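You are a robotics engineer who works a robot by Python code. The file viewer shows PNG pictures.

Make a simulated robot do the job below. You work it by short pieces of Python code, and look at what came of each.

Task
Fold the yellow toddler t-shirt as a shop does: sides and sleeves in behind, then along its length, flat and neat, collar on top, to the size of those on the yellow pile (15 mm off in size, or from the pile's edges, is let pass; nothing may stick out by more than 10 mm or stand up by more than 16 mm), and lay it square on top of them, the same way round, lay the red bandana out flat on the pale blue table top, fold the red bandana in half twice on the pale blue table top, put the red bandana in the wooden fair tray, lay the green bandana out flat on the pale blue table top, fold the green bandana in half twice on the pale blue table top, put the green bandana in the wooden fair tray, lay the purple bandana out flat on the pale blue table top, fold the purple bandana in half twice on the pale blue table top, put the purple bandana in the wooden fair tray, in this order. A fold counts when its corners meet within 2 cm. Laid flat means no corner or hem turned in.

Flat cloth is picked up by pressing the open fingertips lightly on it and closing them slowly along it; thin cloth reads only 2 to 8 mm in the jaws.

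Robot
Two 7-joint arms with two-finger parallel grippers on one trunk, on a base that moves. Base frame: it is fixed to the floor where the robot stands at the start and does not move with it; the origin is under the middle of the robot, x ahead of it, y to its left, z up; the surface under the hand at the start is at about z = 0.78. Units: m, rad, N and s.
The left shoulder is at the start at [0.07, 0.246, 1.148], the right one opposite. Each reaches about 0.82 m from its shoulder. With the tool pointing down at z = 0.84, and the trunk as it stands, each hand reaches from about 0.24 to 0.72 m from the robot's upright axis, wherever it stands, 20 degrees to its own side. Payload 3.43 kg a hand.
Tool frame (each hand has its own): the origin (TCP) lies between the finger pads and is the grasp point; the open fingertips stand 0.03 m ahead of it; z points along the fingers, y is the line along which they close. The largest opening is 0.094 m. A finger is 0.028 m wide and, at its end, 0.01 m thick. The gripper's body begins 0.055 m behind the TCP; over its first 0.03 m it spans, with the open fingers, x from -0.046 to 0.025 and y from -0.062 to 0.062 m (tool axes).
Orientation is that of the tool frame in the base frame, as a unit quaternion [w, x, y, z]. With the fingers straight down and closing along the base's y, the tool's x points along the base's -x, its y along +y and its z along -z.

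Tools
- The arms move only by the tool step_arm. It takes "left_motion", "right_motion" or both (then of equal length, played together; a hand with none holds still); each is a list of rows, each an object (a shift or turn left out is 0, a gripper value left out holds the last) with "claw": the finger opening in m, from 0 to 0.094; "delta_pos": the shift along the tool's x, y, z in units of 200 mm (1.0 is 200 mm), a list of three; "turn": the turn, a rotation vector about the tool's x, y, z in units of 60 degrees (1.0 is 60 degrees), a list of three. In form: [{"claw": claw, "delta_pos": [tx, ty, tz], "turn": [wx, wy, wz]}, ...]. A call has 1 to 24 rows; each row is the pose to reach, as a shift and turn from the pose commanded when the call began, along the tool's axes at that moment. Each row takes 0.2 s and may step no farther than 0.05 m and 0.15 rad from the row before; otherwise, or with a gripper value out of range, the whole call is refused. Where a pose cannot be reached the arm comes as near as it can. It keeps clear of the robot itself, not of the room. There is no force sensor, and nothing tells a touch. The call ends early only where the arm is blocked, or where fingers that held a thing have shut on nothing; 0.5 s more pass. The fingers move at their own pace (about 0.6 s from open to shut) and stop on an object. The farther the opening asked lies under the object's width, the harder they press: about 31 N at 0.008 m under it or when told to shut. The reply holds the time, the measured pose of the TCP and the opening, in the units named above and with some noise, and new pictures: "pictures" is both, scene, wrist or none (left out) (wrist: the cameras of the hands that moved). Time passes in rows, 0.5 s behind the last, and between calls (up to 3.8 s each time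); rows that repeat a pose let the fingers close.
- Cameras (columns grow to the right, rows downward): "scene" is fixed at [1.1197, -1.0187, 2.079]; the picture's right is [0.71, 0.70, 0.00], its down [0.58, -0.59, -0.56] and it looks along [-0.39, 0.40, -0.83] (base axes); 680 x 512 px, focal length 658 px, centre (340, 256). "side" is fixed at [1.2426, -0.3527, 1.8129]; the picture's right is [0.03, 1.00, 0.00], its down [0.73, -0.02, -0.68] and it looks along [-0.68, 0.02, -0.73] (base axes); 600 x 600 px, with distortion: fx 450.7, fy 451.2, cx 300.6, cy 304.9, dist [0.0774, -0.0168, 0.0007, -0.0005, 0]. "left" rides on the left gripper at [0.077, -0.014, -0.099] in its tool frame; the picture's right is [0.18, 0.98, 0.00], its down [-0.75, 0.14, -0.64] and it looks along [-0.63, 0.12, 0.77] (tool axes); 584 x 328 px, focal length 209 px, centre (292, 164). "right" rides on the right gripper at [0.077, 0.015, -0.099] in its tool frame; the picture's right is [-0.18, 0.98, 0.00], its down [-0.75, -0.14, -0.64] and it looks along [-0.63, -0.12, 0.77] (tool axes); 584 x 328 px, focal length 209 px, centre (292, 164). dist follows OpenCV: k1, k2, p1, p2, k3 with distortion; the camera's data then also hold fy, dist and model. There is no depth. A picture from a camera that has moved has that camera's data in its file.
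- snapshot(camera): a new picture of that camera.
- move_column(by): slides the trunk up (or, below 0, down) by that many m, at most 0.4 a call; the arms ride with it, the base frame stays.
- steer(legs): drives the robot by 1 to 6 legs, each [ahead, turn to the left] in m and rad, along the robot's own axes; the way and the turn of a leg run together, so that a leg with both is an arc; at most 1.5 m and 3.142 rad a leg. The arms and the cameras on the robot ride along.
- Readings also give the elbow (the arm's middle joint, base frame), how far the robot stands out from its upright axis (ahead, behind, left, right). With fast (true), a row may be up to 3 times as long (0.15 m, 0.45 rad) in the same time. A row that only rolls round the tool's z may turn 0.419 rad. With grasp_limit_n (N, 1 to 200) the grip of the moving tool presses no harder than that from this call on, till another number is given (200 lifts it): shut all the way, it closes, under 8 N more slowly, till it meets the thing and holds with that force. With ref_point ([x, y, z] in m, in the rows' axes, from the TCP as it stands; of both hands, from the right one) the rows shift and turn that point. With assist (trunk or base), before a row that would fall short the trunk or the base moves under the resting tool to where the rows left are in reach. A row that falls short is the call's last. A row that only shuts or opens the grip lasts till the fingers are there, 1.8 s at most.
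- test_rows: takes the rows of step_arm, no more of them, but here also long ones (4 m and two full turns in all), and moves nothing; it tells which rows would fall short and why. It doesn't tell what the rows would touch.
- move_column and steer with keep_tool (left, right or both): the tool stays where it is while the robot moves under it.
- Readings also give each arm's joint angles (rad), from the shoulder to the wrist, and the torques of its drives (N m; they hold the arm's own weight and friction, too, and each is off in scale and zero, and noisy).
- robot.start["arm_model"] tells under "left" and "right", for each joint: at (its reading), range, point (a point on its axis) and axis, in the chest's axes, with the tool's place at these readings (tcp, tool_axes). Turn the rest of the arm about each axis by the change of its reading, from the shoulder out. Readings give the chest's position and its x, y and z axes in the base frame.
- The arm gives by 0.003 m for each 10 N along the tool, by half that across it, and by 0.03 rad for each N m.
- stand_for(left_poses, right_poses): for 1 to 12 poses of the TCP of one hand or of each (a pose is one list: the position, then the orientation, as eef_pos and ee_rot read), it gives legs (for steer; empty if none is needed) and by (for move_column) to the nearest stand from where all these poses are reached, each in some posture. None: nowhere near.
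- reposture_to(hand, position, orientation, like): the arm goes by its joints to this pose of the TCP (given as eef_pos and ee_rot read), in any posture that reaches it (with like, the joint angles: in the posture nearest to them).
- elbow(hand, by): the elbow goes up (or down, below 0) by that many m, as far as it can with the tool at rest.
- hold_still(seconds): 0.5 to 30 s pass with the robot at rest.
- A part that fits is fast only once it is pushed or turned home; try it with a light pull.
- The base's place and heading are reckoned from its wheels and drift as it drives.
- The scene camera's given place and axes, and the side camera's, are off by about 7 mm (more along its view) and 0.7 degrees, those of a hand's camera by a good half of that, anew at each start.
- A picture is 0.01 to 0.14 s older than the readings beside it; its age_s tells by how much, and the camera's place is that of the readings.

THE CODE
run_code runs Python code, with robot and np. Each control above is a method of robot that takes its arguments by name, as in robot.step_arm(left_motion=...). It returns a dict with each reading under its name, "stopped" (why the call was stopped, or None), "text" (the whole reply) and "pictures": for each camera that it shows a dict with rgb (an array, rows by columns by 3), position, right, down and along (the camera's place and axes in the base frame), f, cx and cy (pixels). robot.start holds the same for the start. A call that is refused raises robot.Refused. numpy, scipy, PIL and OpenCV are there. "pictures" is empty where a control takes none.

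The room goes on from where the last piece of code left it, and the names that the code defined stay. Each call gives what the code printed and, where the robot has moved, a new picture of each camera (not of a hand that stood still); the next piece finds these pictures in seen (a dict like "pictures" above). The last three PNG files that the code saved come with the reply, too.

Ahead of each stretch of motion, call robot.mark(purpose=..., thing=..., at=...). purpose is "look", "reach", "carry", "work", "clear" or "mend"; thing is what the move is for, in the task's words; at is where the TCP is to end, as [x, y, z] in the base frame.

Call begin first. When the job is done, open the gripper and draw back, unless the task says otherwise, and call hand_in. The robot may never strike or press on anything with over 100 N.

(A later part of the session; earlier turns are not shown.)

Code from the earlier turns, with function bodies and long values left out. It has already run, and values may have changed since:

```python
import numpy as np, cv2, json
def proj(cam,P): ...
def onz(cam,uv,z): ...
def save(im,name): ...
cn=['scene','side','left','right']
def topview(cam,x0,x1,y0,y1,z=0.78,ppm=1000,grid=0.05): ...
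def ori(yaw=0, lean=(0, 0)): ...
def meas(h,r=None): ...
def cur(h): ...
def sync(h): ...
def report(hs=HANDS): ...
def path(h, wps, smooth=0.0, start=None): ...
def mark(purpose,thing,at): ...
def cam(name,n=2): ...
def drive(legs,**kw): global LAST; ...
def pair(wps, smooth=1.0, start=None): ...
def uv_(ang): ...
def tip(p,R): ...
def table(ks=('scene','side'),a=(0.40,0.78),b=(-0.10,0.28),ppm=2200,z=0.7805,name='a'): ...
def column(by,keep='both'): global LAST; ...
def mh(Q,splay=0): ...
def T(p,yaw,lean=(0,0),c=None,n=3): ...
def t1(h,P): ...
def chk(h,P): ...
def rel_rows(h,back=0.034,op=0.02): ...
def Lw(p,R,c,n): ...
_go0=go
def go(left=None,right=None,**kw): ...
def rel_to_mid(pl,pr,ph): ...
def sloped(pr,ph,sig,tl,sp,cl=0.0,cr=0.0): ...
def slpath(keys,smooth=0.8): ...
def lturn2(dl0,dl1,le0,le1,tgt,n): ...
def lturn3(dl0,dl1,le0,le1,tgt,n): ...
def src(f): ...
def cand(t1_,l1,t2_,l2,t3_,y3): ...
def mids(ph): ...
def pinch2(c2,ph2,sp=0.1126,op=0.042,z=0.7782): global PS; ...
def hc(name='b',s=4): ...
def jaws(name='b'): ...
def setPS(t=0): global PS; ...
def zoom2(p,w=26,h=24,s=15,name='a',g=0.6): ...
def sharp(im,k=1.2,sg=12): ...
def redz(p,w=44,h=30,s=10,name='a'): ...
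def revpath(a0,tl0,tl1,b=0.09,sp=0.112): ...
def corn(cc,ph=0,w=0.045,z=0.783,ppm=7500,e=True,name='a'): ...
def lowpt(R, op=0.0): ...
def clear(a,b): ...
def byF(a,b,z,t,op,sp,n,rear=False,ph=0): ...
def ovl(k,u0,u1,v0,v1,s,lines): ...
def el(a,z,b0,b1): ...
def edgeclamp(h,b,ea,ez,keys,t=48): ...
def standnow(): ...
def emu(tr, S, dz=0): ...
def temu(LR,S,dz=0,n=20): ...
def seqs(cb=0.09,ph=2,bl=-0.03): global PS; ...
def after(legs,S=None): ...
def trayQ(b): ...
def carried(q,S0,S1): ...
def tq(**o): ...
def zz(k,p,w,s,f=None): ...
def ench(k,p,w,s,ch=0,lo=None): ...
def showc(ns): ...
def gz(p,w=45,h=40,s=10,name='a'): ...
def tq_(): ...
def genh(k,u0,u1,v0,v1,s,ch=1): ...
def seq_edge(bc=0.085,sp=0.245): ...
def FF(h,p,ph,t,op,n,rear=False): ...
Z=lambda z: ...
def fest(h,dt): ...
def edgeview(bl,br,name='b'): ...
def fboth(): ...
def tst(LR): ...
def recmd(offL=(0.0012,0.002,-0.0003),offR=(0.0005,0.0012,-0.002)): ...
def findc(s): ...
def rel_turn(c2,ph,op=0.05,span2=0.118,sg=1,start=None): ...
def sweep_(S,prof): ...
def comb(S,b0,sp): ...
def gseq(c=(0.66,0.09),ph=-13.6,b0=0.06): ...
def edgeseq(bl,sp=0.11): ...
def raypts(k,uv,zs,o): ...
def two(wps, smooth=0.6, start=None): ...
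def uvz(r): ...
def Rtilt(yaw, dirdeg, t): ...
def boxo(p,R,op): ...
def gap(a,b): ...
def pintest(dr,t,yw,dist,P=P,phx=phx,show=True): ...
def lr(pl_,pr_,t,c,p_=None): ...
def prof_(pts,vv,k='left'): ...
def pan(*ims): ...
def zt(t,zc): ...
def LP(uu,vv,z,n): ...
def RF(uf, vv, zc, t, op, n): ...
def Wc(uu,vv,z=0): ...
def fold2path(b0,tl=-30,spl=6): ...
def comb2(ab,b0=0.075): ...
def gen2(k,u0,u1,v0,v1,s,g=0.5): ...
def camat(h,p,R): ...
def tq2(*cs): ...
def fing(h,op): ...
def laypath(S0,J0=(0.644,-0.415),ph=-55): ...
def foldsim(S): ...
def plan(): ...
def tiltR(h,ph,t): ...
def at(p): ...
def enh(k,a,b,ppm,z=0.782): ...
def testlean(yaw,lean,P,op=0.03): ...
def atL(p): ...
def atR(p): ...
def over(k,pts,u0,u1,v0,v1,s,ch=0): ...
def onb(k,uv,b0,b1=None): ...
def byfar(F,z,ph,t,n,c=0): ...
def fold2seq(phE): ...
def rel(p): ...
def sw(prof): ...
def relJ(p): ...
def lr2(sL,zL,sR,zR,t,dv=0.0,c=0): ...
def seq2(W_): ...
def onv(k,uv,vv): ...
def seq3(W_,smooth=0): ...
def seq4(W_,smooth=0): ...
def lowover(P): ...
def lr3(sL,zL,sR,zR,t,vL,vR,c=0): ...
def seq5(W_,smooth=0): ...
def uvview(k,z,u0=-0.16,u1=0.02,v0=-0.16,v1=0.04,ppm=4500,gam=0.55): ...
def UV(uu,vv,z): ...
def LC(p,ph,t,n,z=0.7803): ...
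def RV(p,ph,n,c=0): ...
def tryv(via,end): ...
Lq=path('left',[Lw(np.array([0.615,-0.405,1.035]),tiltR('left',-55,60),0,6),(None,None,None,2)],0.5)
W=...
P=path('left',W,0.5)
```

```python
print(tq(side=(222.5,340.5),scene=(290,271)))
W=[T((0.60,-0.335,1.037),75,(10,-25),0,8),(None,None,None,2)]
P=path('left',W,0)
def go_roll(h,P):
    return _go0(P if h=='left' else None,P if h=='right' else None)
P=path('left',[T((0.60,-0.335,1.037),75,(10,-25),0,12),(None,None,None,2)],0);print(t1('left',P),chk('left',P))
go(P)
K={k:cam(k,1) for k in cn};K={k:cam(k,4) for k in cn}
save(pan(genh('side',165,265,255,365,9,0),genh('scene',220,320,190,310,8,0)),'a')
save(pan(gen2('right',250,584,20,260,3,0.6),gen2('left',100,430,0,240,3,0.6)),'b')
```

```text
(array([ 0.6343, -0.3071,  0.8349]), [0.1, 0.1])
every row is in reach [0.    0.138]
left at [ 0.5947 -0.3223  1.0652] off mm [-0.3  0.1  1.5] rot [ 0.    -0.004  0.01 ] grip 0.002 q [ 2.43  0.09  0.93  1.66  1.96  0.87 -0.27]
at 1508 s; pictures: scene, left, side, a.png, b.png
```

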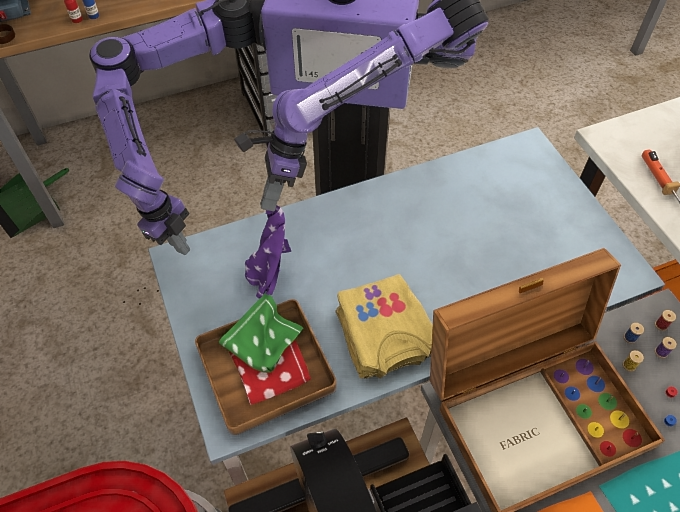

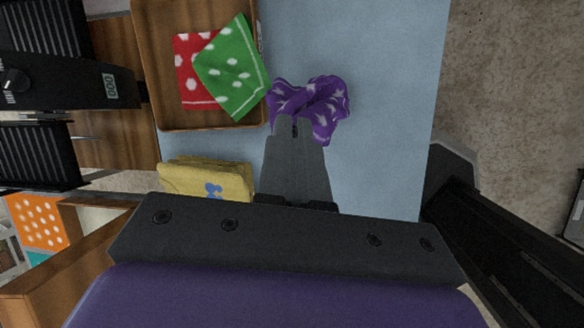

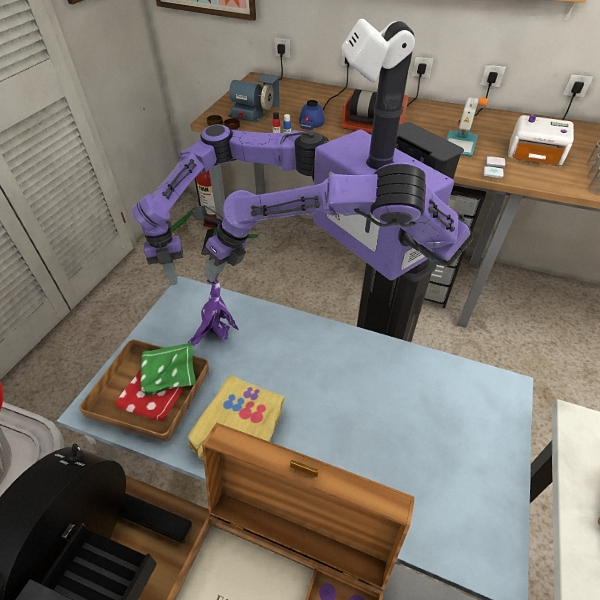

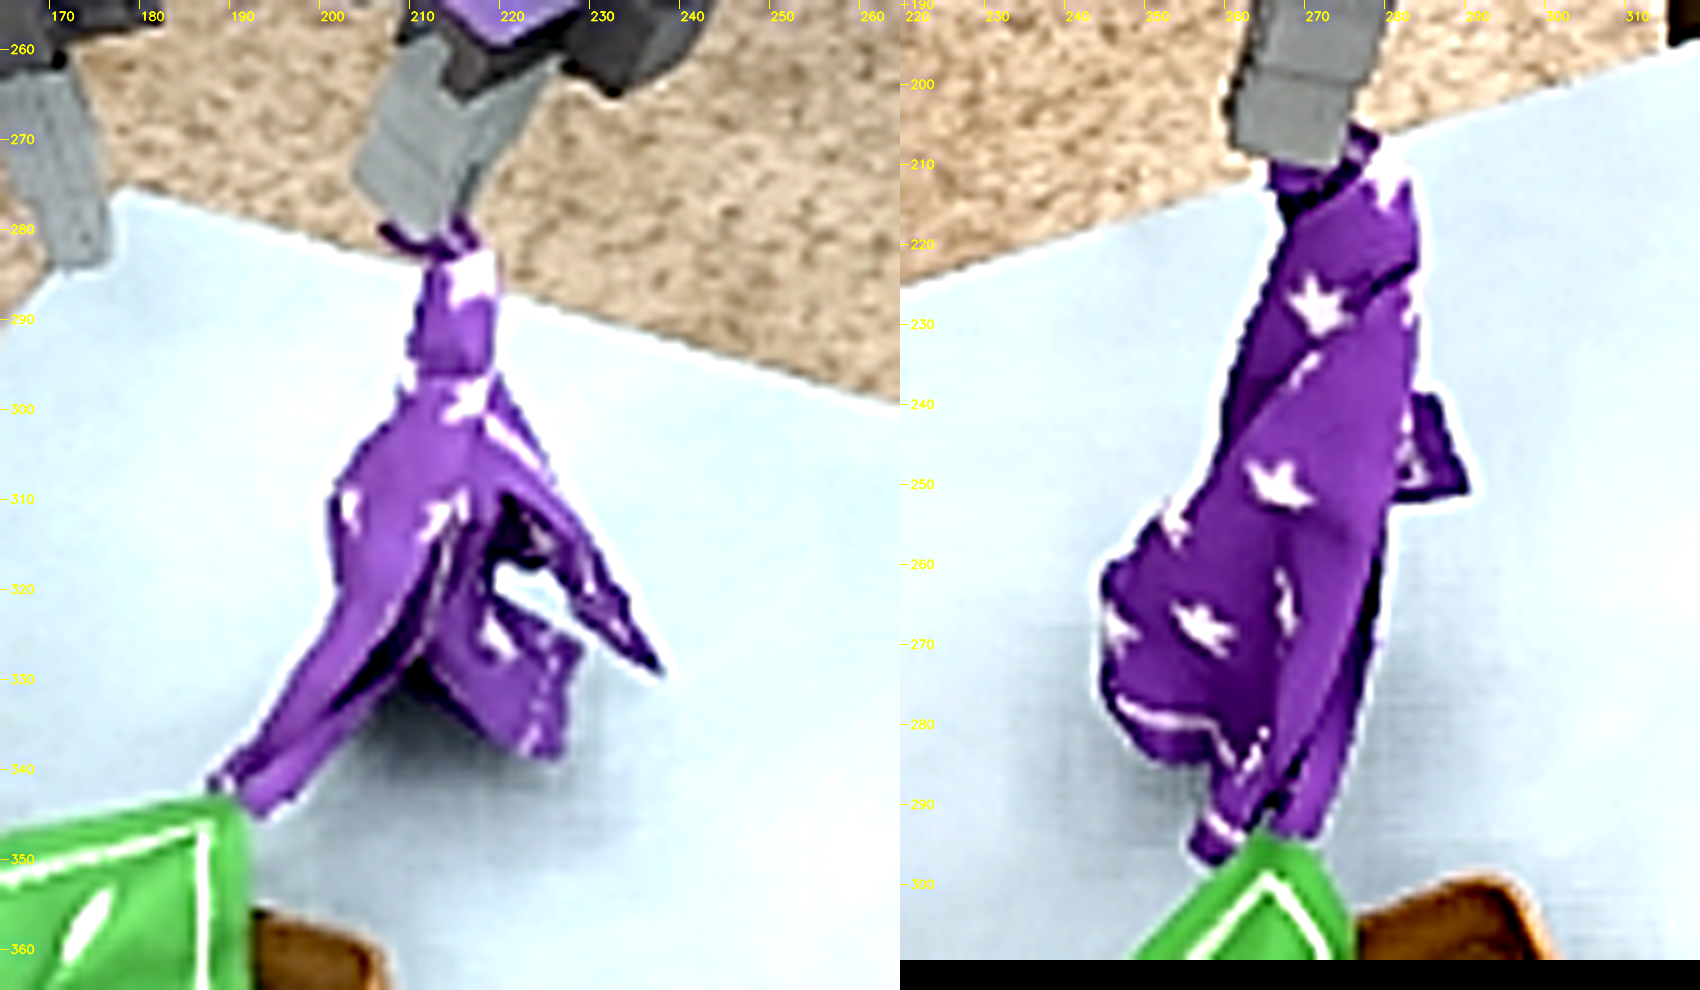

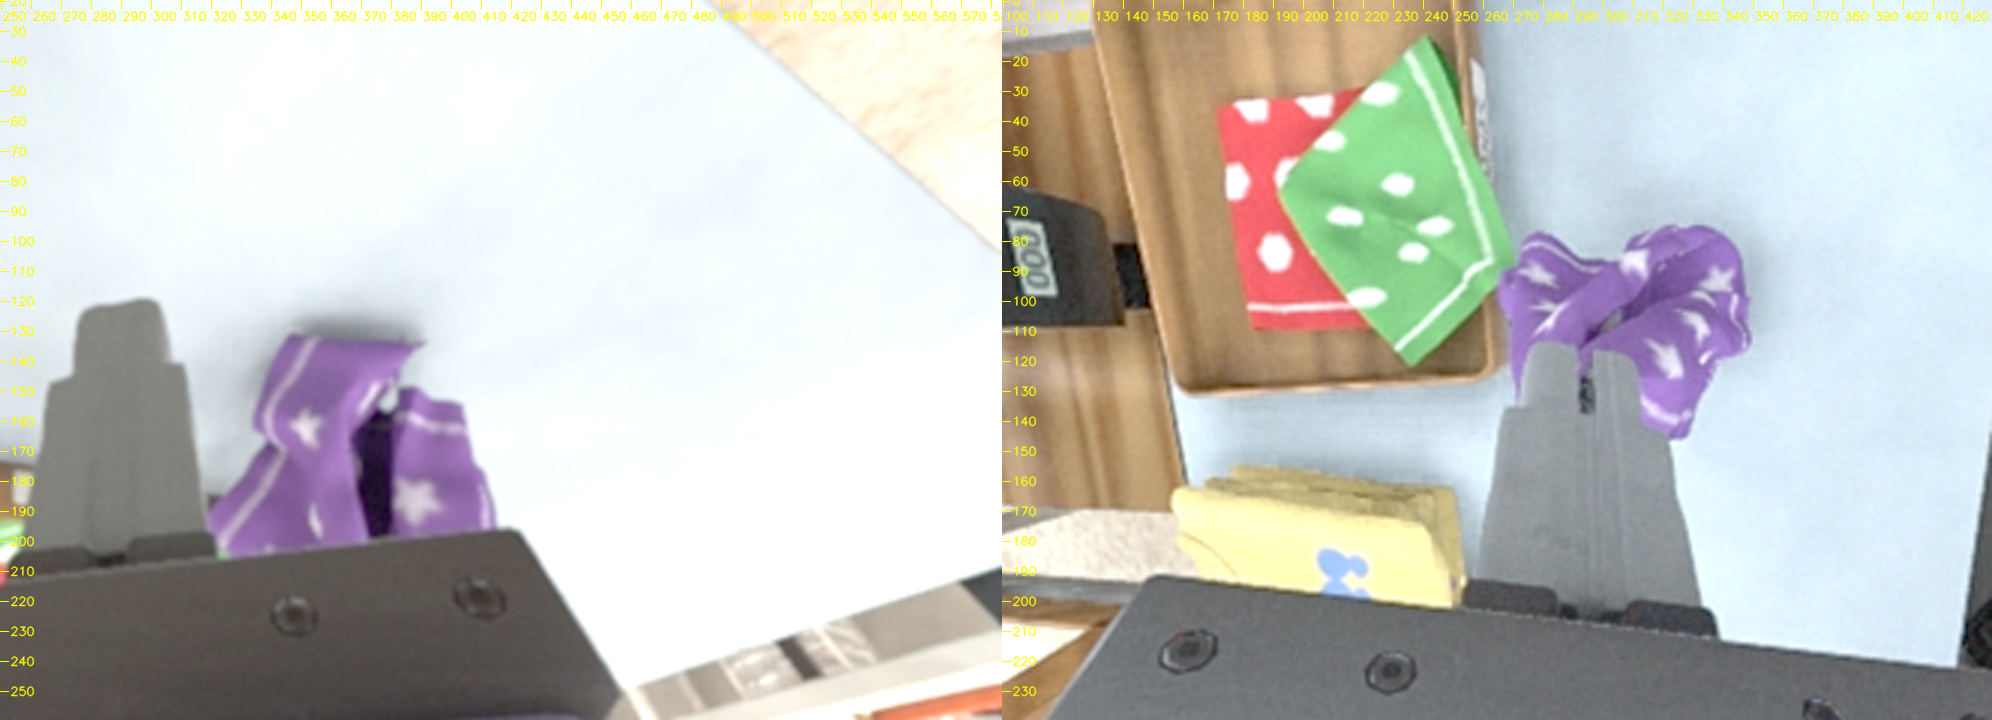

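```python
for f in [ori,tiltR,uv_,at,lowpt,tip,T,Lw,LC,RV,cur,meas,sync,report,recmd,path,go,chk,t1,tst,gap,boxo,mark]:
    try: print(src(f))
    except Exception as e: print(f,e)
```

```text
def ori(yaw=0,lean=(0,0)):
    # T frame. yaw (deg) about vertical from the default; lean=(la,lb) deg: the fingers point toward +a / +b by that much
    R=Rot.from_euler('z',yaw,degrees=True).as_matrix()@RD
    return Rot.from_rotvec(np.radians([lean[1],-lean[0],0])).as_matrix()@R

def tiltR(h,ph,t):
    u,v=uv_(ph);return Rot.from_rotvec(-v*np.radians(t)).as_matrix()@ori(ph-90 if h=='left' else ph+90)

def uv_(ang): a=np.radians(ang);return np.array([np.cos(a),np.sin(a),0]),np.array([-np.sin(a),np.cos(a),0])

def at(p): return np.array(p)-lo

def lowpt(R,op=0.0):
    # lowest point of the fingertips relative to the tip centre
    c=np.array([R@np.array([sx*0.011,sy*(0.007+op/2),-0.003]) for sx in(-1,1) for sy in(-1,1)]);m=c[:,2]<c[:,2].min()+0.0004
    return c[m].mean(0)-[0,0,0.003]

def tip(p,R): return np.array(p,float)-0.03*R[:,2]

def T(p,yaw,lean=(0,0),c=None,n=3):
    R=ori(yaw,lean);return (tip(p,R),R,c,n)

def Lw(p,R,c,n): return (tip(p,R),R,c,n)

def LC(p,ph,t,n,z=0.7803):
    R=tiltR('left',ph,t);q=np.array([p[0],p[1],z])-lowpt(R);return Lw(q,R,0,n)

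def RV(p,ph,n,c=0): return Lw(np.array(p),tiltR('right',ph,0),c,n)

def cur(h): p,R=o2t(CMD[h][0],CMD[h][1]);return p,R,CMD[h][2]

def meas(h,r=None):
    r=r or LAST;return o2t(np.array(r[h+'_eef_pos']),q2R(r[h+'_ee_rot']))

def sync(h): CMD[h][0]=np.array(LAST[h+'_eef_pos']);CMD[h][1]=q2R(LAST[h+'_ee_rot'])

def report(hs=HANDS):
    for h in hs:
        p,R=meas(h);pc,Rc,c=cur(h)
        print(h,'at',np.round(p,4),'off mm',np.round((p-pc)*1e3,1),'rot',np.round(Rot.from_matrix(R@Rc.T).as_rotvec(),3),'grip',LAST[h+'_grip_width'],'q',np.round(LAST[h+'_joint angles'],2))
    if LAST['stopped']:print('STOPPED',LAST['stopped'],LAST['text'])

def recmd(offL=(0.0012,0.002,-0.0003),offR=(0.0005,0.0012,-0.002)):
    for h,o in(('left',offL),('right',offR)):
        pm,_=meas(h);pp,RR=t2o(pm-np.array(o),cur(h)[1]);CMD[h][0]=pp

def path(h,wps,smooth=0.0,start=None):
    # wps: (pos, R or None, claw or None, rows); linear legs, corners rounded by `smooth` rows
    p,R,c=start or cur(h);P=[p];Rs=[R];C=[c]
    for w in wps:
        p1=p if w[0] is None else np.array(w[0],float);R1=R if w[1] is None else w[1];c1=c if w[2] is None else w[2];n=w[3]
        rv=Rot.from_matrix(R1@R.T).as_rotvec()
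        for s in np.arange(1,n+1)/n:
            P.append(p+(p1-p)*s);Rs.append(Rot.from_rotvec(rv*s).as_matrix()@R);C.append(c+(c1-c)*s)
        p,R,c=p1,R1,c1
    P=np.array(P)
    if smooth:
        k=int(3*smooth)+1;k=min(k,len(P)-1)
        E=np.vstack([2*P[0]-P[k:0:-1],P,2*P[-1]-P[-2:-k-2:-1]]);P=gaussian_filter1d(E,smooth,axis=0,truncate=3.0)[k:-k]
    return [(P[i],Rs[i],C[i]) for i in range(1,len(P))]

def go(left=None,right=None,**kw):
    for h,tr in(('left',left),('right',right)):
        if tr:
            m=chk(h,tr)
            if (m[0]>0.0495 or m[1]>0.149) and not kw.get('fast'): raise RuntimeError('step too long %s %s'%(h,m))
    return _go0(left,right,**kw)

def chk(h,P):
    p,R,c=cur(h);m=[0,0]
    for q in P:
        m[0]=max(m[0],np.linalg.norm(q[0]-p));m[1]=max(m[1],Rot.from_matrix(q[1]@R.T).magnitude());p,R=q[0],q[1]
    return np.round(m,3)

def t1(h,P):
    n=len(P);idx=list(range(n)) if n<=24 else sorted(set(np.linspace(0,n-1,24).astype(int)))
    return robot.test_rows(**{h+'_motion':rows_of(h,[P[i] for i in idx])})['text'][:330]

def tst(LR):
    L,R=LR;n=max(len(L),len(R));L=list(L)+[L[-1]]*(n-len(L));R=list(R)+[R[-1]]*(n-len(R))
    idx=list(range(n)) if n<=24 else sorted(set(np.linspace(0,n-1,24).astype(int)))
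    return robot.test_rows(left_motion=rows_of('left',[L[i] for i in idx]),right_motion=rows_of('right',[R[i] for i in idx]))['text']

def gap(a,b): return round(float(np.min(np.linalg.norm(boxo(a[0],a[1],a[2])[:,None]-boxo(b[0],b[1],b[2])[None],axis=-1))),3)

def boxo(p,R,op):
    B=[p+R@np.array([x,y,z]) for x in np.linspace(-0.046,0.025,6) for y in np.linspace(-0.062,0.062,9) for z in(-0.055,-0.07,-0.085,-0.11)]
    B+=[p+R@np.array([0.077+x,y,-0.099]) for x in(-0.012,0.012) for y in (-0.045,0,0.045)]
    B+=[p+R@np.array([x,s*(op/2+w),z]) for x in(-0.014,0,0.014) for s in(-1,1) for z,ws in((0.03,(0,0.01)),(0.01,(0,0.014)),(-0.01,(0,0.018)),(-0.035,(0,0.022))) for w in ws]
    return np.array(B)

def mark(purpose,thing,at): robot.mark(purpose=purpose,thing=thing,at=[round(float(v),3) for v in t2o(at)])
at 1508 s; pictures: none, as the robot has not moved
```

```python
for f in [setPS,pair,mh,rel_rows,UV,relJ,onv,seq3,seq4,seq5,uvview,cam,table,topview,gz,genh,gen2,over,pan,tq,onz,proj,save,drive,column,standnow]:
    try: print(src(f))
    except Exception as e: print(f,e)
K={k:cam(k,3) for k in cn}
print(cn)
```

```text
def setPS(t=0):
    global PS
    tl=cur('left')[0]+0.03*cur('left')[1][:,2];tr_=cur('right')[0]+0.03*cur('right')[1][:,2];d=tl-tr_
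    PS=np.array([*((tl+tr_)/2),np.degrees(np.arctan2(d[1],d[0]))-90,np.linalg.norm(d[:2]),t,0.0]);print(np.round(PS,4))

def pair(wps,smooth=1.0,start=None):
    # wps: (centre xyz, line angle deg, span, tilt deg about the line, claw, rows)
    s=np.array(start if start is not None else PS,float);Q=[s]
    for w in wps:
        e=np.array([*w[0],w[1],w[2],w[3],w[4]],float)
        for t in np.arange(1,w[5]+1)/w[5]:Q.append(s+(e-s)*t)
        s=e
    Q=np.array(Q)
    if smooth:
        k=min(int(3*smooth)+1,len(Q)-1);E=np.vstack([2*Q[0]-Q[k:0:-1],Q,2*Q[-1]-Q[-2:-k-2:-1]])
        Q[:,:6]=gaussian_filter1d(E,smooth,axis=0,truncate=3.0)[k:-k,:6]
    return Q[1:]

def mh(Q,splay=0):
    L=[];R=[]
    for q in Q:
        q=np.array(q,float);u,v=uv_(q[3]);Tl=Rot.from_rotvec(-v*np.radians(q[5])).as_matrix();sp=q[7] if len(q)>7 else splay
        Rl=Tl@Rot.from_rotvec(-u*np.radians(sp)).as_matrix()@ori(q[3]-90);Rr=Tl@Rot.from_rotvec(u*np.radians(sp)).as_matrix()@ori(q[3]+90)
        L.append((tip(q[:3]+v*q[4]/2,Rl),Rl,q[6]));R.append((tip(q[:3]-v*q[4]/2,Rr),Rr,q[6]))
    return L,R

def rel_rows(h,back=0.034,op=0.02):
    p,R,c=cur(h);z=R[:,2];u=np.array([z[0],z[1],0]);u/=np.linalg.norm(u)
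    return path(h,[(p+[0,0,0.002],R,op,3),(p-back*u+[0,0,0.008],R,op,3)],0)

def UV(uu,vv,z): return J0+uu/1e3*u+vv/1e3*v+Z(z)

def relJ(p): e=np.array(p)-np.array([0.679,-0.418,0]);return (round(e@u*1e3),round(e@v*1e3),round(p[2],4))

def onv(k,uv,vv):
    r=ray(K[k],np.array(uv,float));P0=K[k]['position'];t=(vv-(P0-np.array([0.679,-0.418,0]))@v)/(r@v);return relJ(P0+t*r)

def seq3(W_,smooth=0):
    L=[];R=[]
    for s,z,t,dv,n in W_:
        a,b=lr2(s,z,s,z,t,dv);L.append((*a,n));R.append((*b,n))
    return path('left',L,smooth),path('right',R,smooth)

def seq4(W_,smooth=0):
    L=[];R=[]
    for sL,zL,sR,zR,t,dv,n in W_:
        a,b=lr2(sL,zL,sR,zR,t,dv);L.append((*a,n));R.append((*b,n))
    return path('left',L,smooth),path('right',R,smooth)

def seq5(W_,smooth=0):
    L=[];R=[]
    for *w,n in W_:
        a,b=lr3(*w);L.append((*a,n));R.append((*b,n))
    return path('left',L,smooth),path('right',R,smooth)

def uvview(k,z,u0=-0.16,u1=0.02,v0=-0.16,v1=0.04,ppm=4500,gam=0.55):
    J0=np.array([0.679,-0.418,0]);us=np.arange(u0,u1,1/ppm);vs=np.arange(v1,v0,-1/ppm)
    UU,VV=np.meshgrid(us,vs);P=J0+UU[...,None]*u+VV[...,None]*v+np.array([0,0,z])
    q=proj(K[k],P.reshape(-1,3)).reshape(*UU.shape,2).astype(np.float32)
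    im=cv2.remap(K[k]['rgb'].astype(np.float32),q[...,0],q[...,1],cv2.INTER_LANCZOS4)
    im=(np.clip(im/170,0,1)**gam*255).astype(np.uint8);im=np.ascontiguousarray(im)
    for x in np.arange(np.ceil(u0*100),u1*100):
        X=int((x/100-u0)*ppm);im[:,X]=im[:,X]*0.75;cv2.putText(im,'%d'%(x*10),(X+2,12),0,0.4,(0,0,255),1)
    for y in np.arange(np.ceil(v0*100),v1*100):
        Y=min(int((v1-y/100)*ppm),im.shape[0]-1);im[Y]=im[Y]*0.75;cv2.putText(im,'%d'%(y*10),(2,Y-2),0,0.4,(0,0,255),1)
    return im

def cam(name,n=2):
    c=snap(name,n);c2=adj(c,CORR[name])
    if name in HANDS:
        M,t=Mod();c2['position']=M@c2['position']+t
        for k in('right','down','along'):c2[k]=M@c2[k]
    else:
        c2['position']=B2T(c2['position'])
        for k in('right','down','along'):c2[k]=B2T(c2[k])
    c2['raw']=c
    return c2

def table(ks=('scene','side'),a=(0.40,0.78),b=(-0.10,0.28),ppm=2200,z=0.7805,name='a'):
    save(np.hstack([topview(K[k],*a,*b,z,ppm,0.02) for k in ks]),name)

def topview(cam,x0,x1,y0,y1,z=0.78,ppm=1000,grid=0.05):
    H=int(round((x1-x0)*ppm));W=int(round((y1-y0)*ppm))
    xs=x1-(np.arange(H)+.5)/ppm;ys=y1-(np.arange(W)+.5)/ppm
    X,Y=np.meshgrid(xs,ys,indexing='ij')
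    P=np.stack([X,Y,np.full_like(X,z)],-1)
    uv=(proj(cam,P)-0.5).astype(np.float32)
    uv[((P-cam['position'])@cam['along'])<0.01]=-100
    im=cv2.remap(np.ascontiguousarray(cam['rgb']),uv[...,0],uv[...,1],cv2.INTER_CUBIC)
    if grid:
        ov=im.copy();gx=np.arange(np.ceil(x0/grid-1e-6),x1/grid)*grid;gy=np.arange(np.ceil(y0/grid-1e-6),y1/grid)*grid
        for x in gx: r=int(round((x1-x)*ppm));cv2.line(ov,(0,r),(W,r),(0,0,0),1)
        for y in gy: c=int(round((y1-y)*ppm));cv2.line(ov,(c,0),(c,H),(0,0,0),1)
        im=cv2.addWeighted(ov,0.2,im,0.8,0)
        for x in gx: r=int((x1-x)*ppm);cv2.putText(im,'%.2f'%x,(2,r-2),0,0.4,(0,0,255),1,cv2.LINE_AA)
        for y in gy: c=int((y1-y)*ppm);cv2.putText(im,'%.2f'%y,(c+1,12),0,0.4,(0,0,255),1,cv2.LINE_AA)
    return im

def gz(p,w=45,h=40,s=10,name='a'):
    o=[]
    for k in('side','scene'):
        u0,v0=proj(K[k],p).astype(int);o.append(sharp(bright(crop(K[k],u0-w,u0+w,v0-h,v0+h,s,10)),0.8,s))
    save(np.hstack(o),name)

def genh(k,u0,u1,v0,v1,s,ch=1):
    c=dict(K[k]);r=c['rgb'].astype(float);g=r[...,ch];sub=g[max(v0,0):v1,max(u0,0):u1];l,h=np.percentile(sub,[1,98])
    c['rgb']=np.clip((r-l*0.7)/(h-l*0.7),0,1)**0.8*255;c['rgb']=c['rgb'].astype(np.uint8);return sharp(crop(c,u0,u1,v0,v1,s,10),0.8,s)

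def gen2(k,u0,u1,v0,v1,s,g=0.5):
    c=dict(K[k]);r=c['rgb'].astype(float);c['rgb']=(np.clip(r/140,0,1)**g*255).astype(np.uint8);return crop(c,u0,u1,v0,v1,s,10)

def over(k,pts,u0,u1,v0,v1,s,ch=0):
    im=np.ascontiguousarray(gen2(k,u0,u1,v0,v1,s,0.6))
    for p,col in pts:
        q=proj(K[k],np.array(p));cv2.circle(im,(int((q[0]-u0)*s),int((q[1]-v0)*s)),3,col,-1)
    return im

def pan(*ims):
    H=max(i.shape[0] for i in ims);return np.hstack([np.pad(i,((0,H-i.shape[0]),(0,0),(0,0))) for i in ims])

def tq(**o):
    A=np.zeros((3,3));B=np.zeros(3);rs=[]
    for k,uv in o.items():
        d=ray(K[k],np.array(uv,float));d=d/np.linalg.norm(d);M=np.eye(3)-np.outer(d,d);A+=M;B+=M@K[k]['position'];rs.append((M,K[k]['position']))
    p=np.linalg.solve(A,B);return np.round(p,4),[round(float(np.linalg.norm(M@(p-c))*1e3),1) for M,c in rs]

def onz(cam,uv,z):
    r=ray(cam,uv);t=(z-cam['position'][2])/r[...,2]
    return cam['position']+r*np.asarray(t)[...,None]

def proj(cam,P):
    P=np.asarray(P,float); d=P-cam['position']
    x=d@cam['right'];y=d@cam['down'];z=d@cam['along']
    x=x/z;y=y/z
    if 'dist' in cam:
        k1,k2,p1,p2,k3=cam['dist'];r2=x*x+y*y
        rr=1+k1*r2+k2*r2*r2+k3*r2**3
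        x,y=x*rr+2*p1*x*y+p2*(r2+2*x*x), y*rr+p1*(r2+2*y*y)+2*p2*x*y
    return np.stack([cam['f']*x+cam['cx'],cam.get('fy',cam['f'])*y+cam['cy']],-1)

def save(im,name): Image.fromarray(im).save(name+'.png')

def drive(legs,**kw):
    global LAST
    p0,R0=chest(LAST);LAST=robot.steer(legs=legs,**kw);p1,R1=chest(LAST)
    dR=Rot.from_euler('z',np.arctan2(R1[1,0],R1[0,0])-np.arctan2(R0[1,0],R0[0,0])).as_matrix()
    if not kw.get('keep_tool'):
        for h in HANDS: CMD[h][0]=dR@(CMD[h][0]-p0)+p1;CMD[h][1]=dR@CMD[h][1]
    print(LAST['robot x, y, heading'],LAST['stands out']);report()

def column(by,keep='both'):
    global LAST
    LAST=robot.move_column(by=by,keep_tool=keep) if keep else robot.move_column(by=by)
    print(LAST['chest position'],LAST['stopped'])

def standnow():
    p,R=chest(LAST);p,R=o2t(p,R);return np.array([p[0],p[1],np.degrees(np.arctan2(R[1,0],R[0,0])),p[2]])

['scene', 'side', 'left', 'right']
at 1508 s; pictures: none, as the robot has not moved
```

```python
report()
save(pan(gen2('side',150,350,230,430,5,0.7),gen2('scene',220,400,150,330,5,0.7)),'a')
save(np.vstack([cv2.resize(gen2('left',0,584,0,328,1,0.7),None,fx=2,fy=2),cv2.resize(gen2('right',0,584,0,328,1,0.7),None,fx=2,fy=2)]),'b')
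save(pan(K['side']['rgb'],K['scene']['rgb']),'c')
```

```text
left at [ 0.5947 -0.3223  1.0652] off mm [-0.3  0.1  1.5] rot [ 0.    -0.004  0.01 ] grip 0.002 q [ 2.43  0.09  0.93  1.66  1.96  0.87 -0.27]
right at [ 0.5163 -0.5254  0.9091] off mm [ 0.5 -0.2 -0.2] rot [ 0.005 -0.001 -0.005] grip 0.0 q [ 1.51  1.02  1.52  1.57 -0.95 -1.59 -0.16]
at 1508 s; pictures: a.png, b.png, c.png
```

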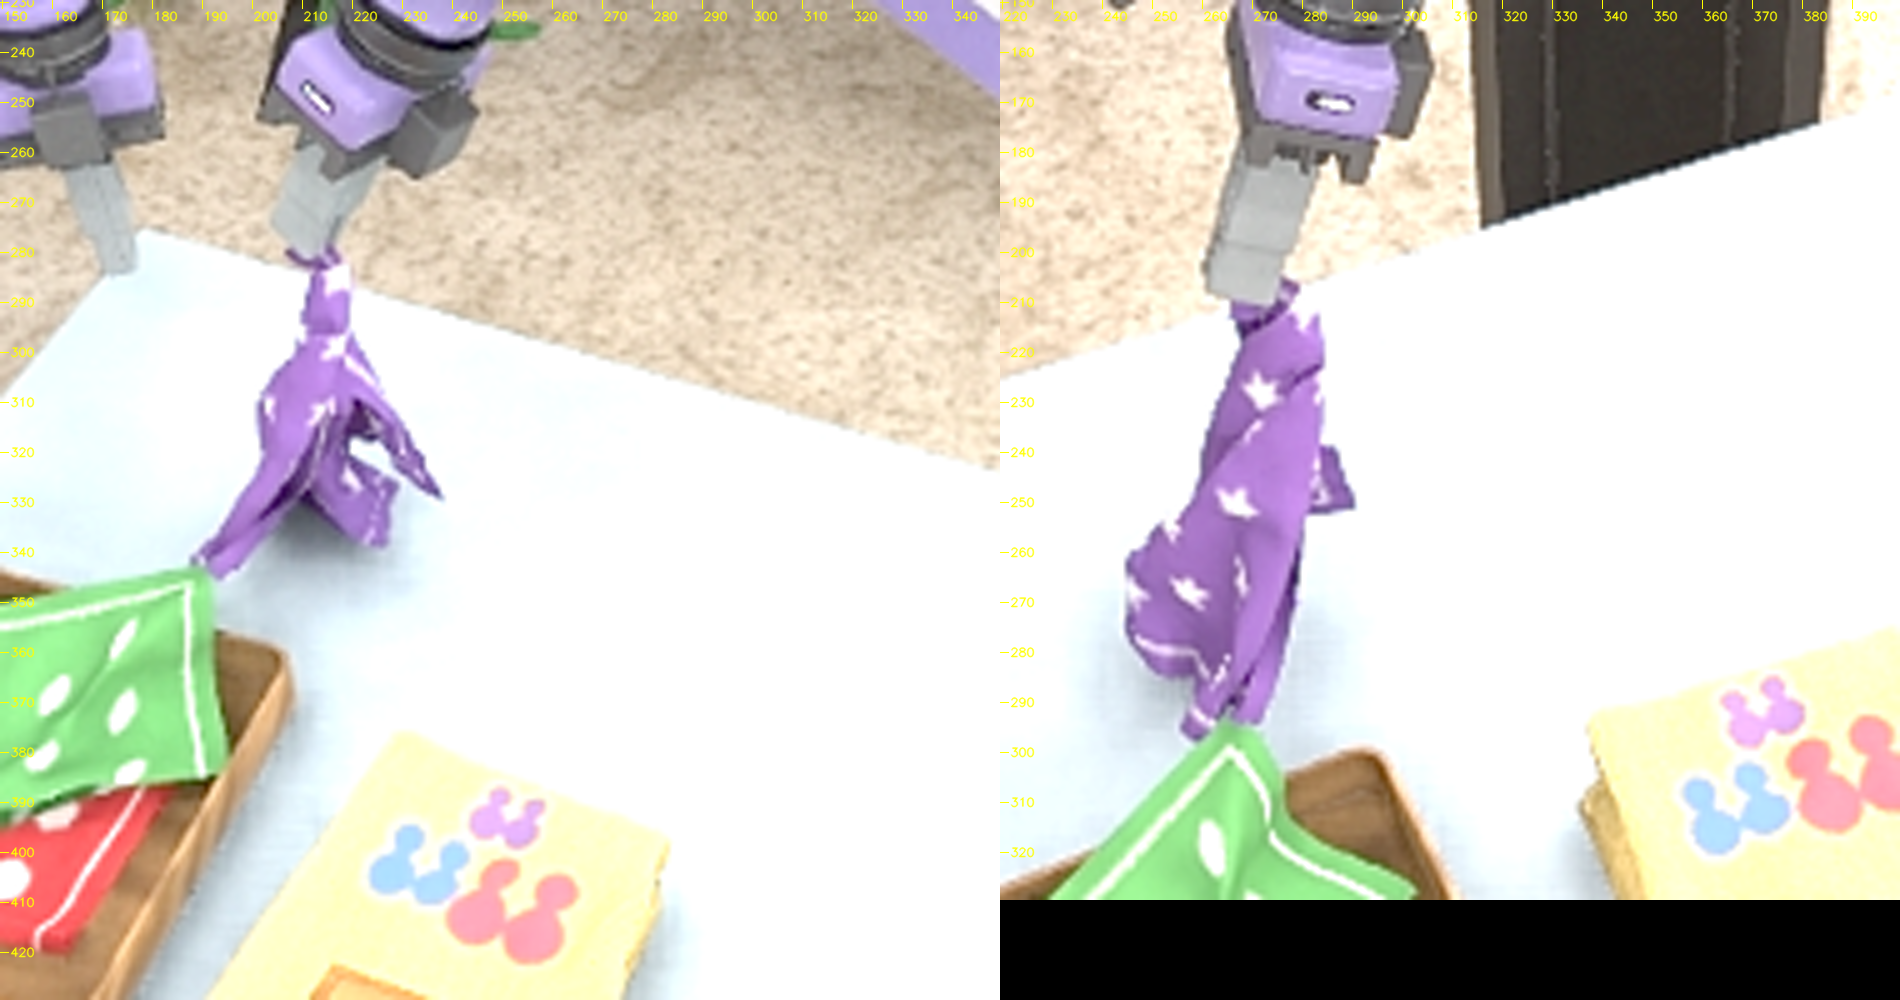

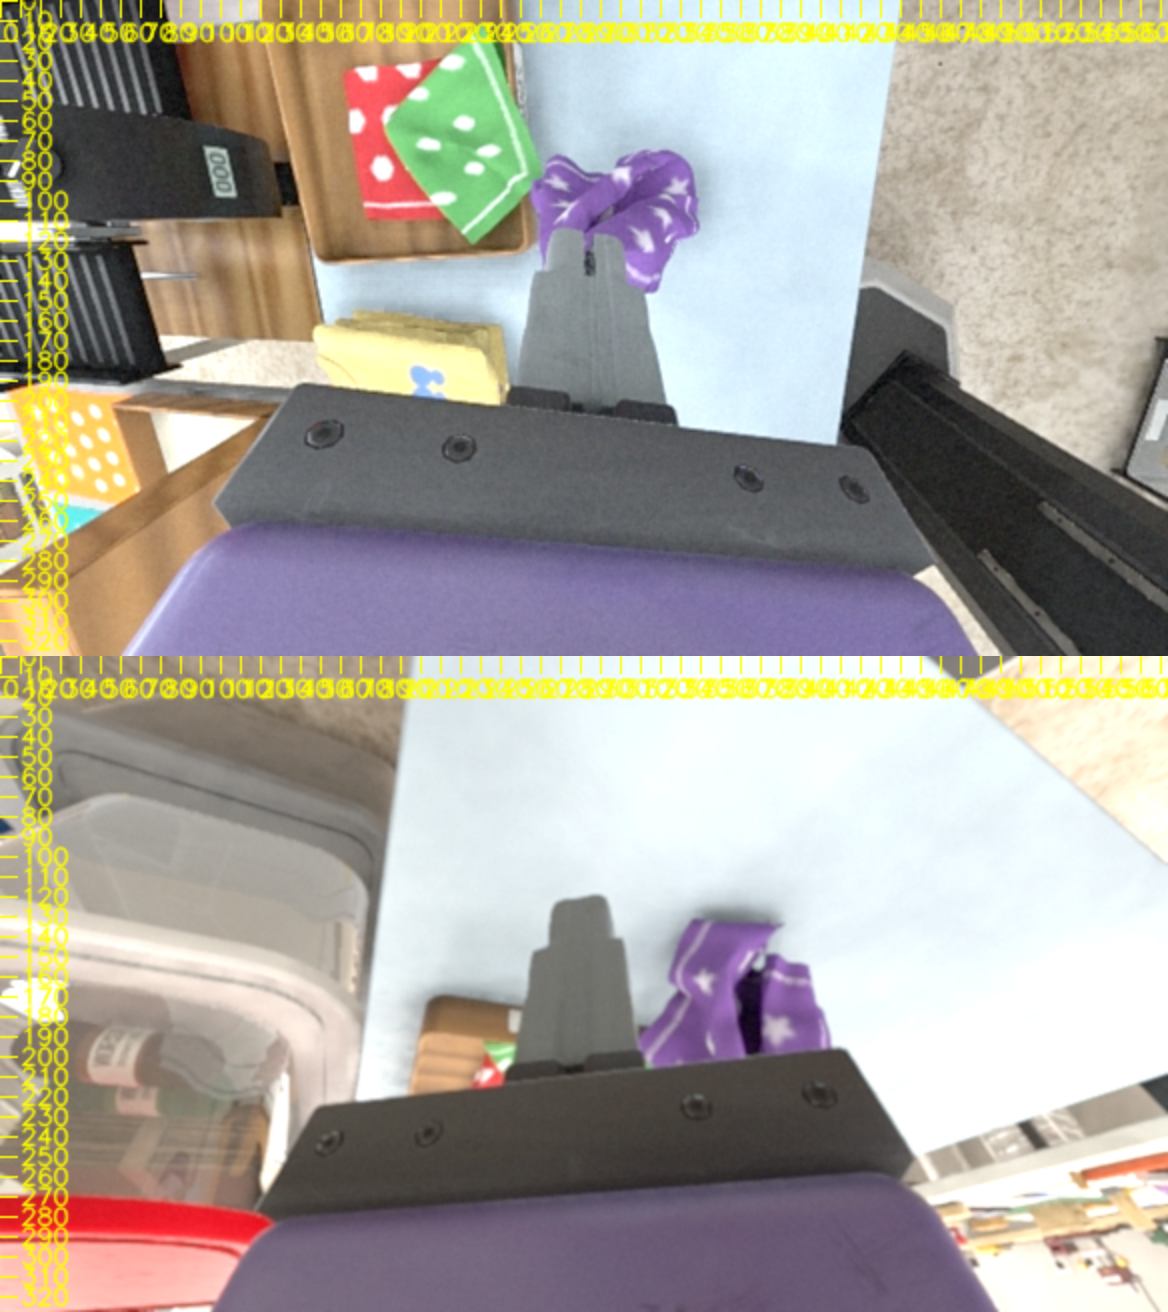

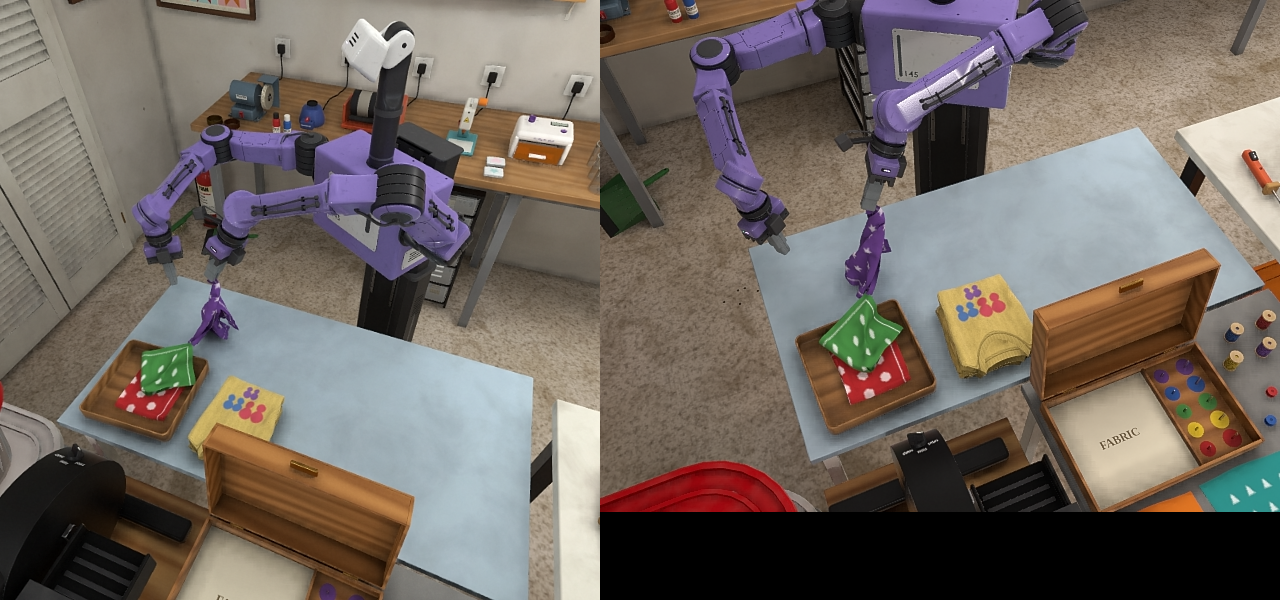

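```python
print(tq(side=(238,329),scene=(290.5,251)))
print(tq(side=(190,343.5),scene=(265,294)))
save(pan(genh('side',195,250,295,350,16,0),genh('scene',255,305,220,275,16,0)),'a')
save(pan(genh('left',255,360,65,150,9,0),genh('right',315,425,120,205,9,0)),'b')
```

```text
(array([ 0.5807, -0.2873,  0.8324]), [0.0, 0.0])
(array([ 0.6783, -0.3796,  0.8435]), [1.8, 1.8])
at 1508 s; pictures: a.png, b.png
```

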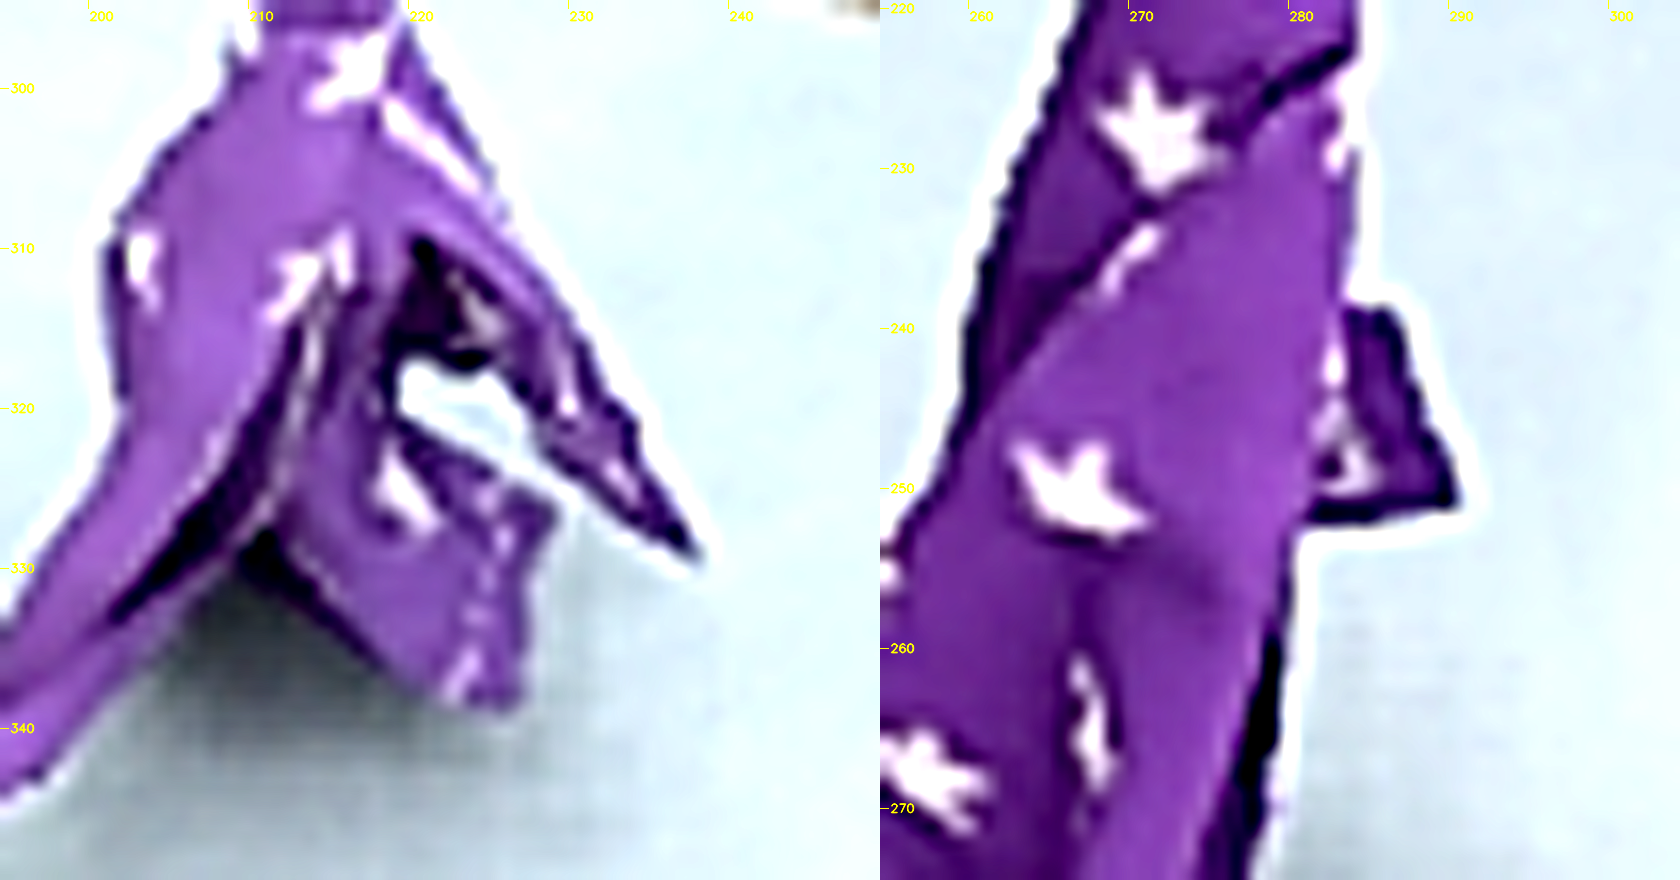

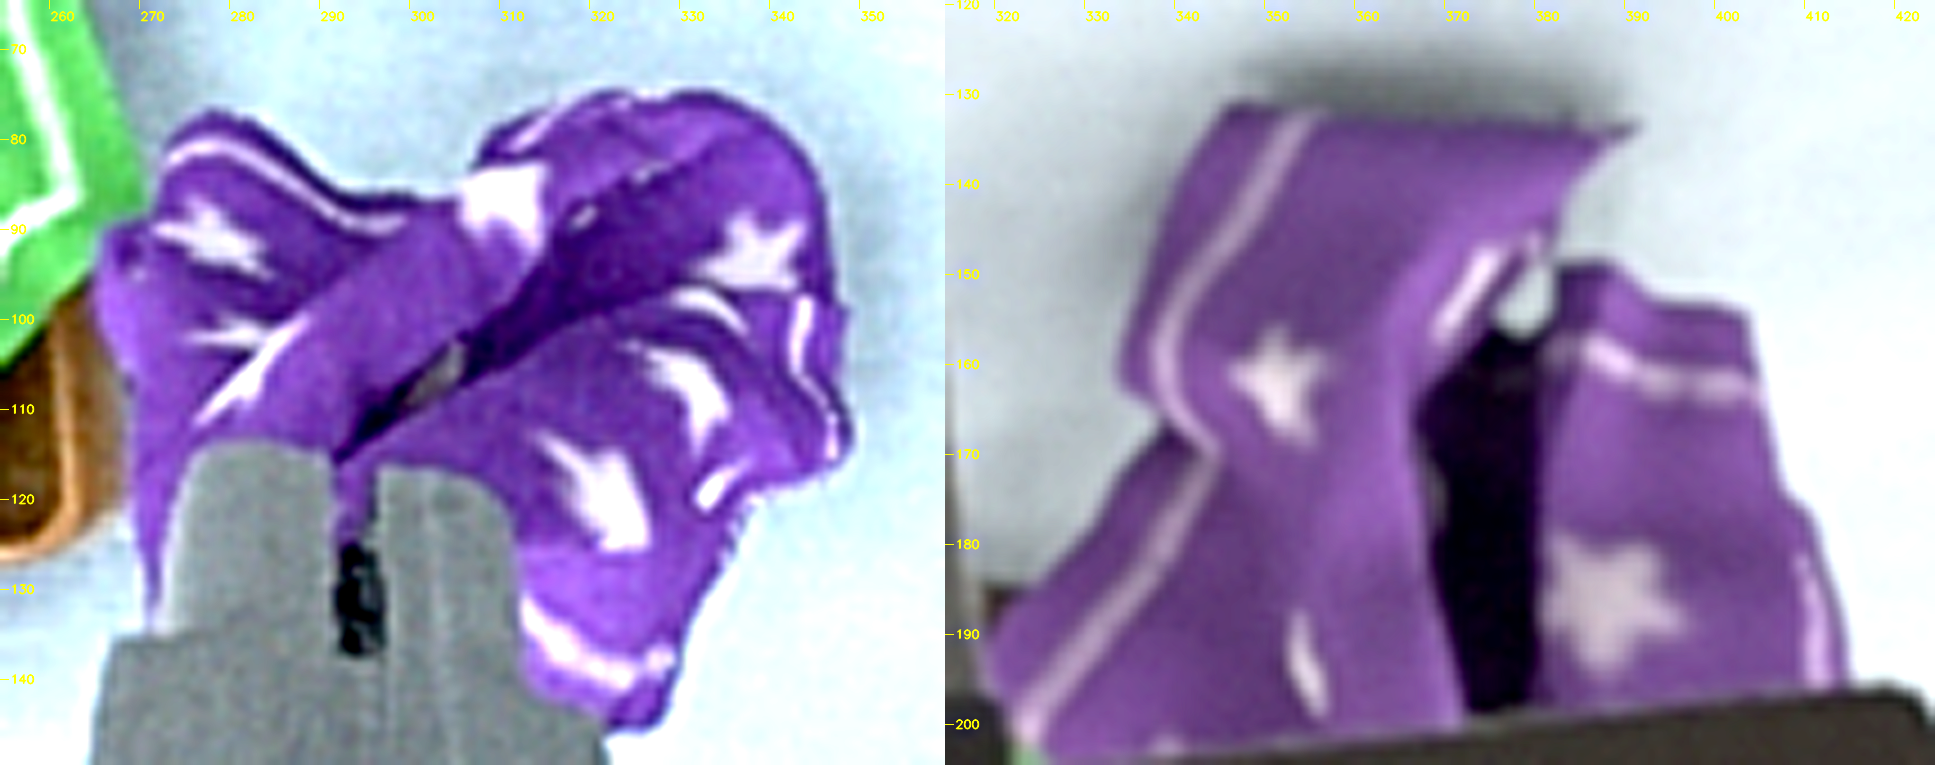

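```python
L=path('left',[T((0.585,-0.375,1.018),93,(8,-25),None,4),T((0.572,-0.405,1.0),108,(6,-25),None,4)],1.0)
R=path('right',[T((0.47,-0.53,0.87),20,(10,10),0.04,8)],0)
print(tst((L,R)),[gap(a,b) for a,b in zip(L,R)])
mark('mend','purple bandana',L[-1][0])
go(L,R);report()
K={k:cam(k,3) for k in cn}
save(pan(gen2('side',150,260,255,365,8,0.7),gen2('scene',200,310,190,310,7,0.7)),'a')
save(pan(genh('left',235,385,50,170,6,0),gen2('right',260,480,90,220,5,0.7)),'b')
```

```text
every row is in reach [0.14, 0.133, 0.127, 0.122, 0.118, 0.115, 0.112, 0.109]
left at [ 0.5689 -0.3922  1.028 ] off mm [-0.   0.1  1. ] rot [ 0.001 -0.009  0.002] grip 0.002 q [ 2.28 -0.15  0.92  1.37  2.1   0.86  0.24]
right at [ 0.4647 -0.5349  0.8987] off mm [-0.1  0.2 -0.4] rot [-0.    -0.005 -0.002] grip 0.04 q [ 1.52  1.21  1.48  1.74 -0.99 -1.5   0.03]
left at [ 0.5689 -0.3922  1.028 ] off mm [-0.   0.1  1. ] rot [ 0.001 -0.009  0.002] grip 0.002 q [ 2.28 -0.15  0.92  1.37  2.1   0.86  0.24]
right at [ 0.4647 -0.5349  0.8987] off mm [-0.1  0.2 -0.4] rot [-0.    -0.005 -0.002] grip 0.04 q [ 1.52  1.21  1.48  1.74 -0.99 -1.5   0.03]
at 1511 s; pictures: scene, right, left, side, a.png, b.png
```

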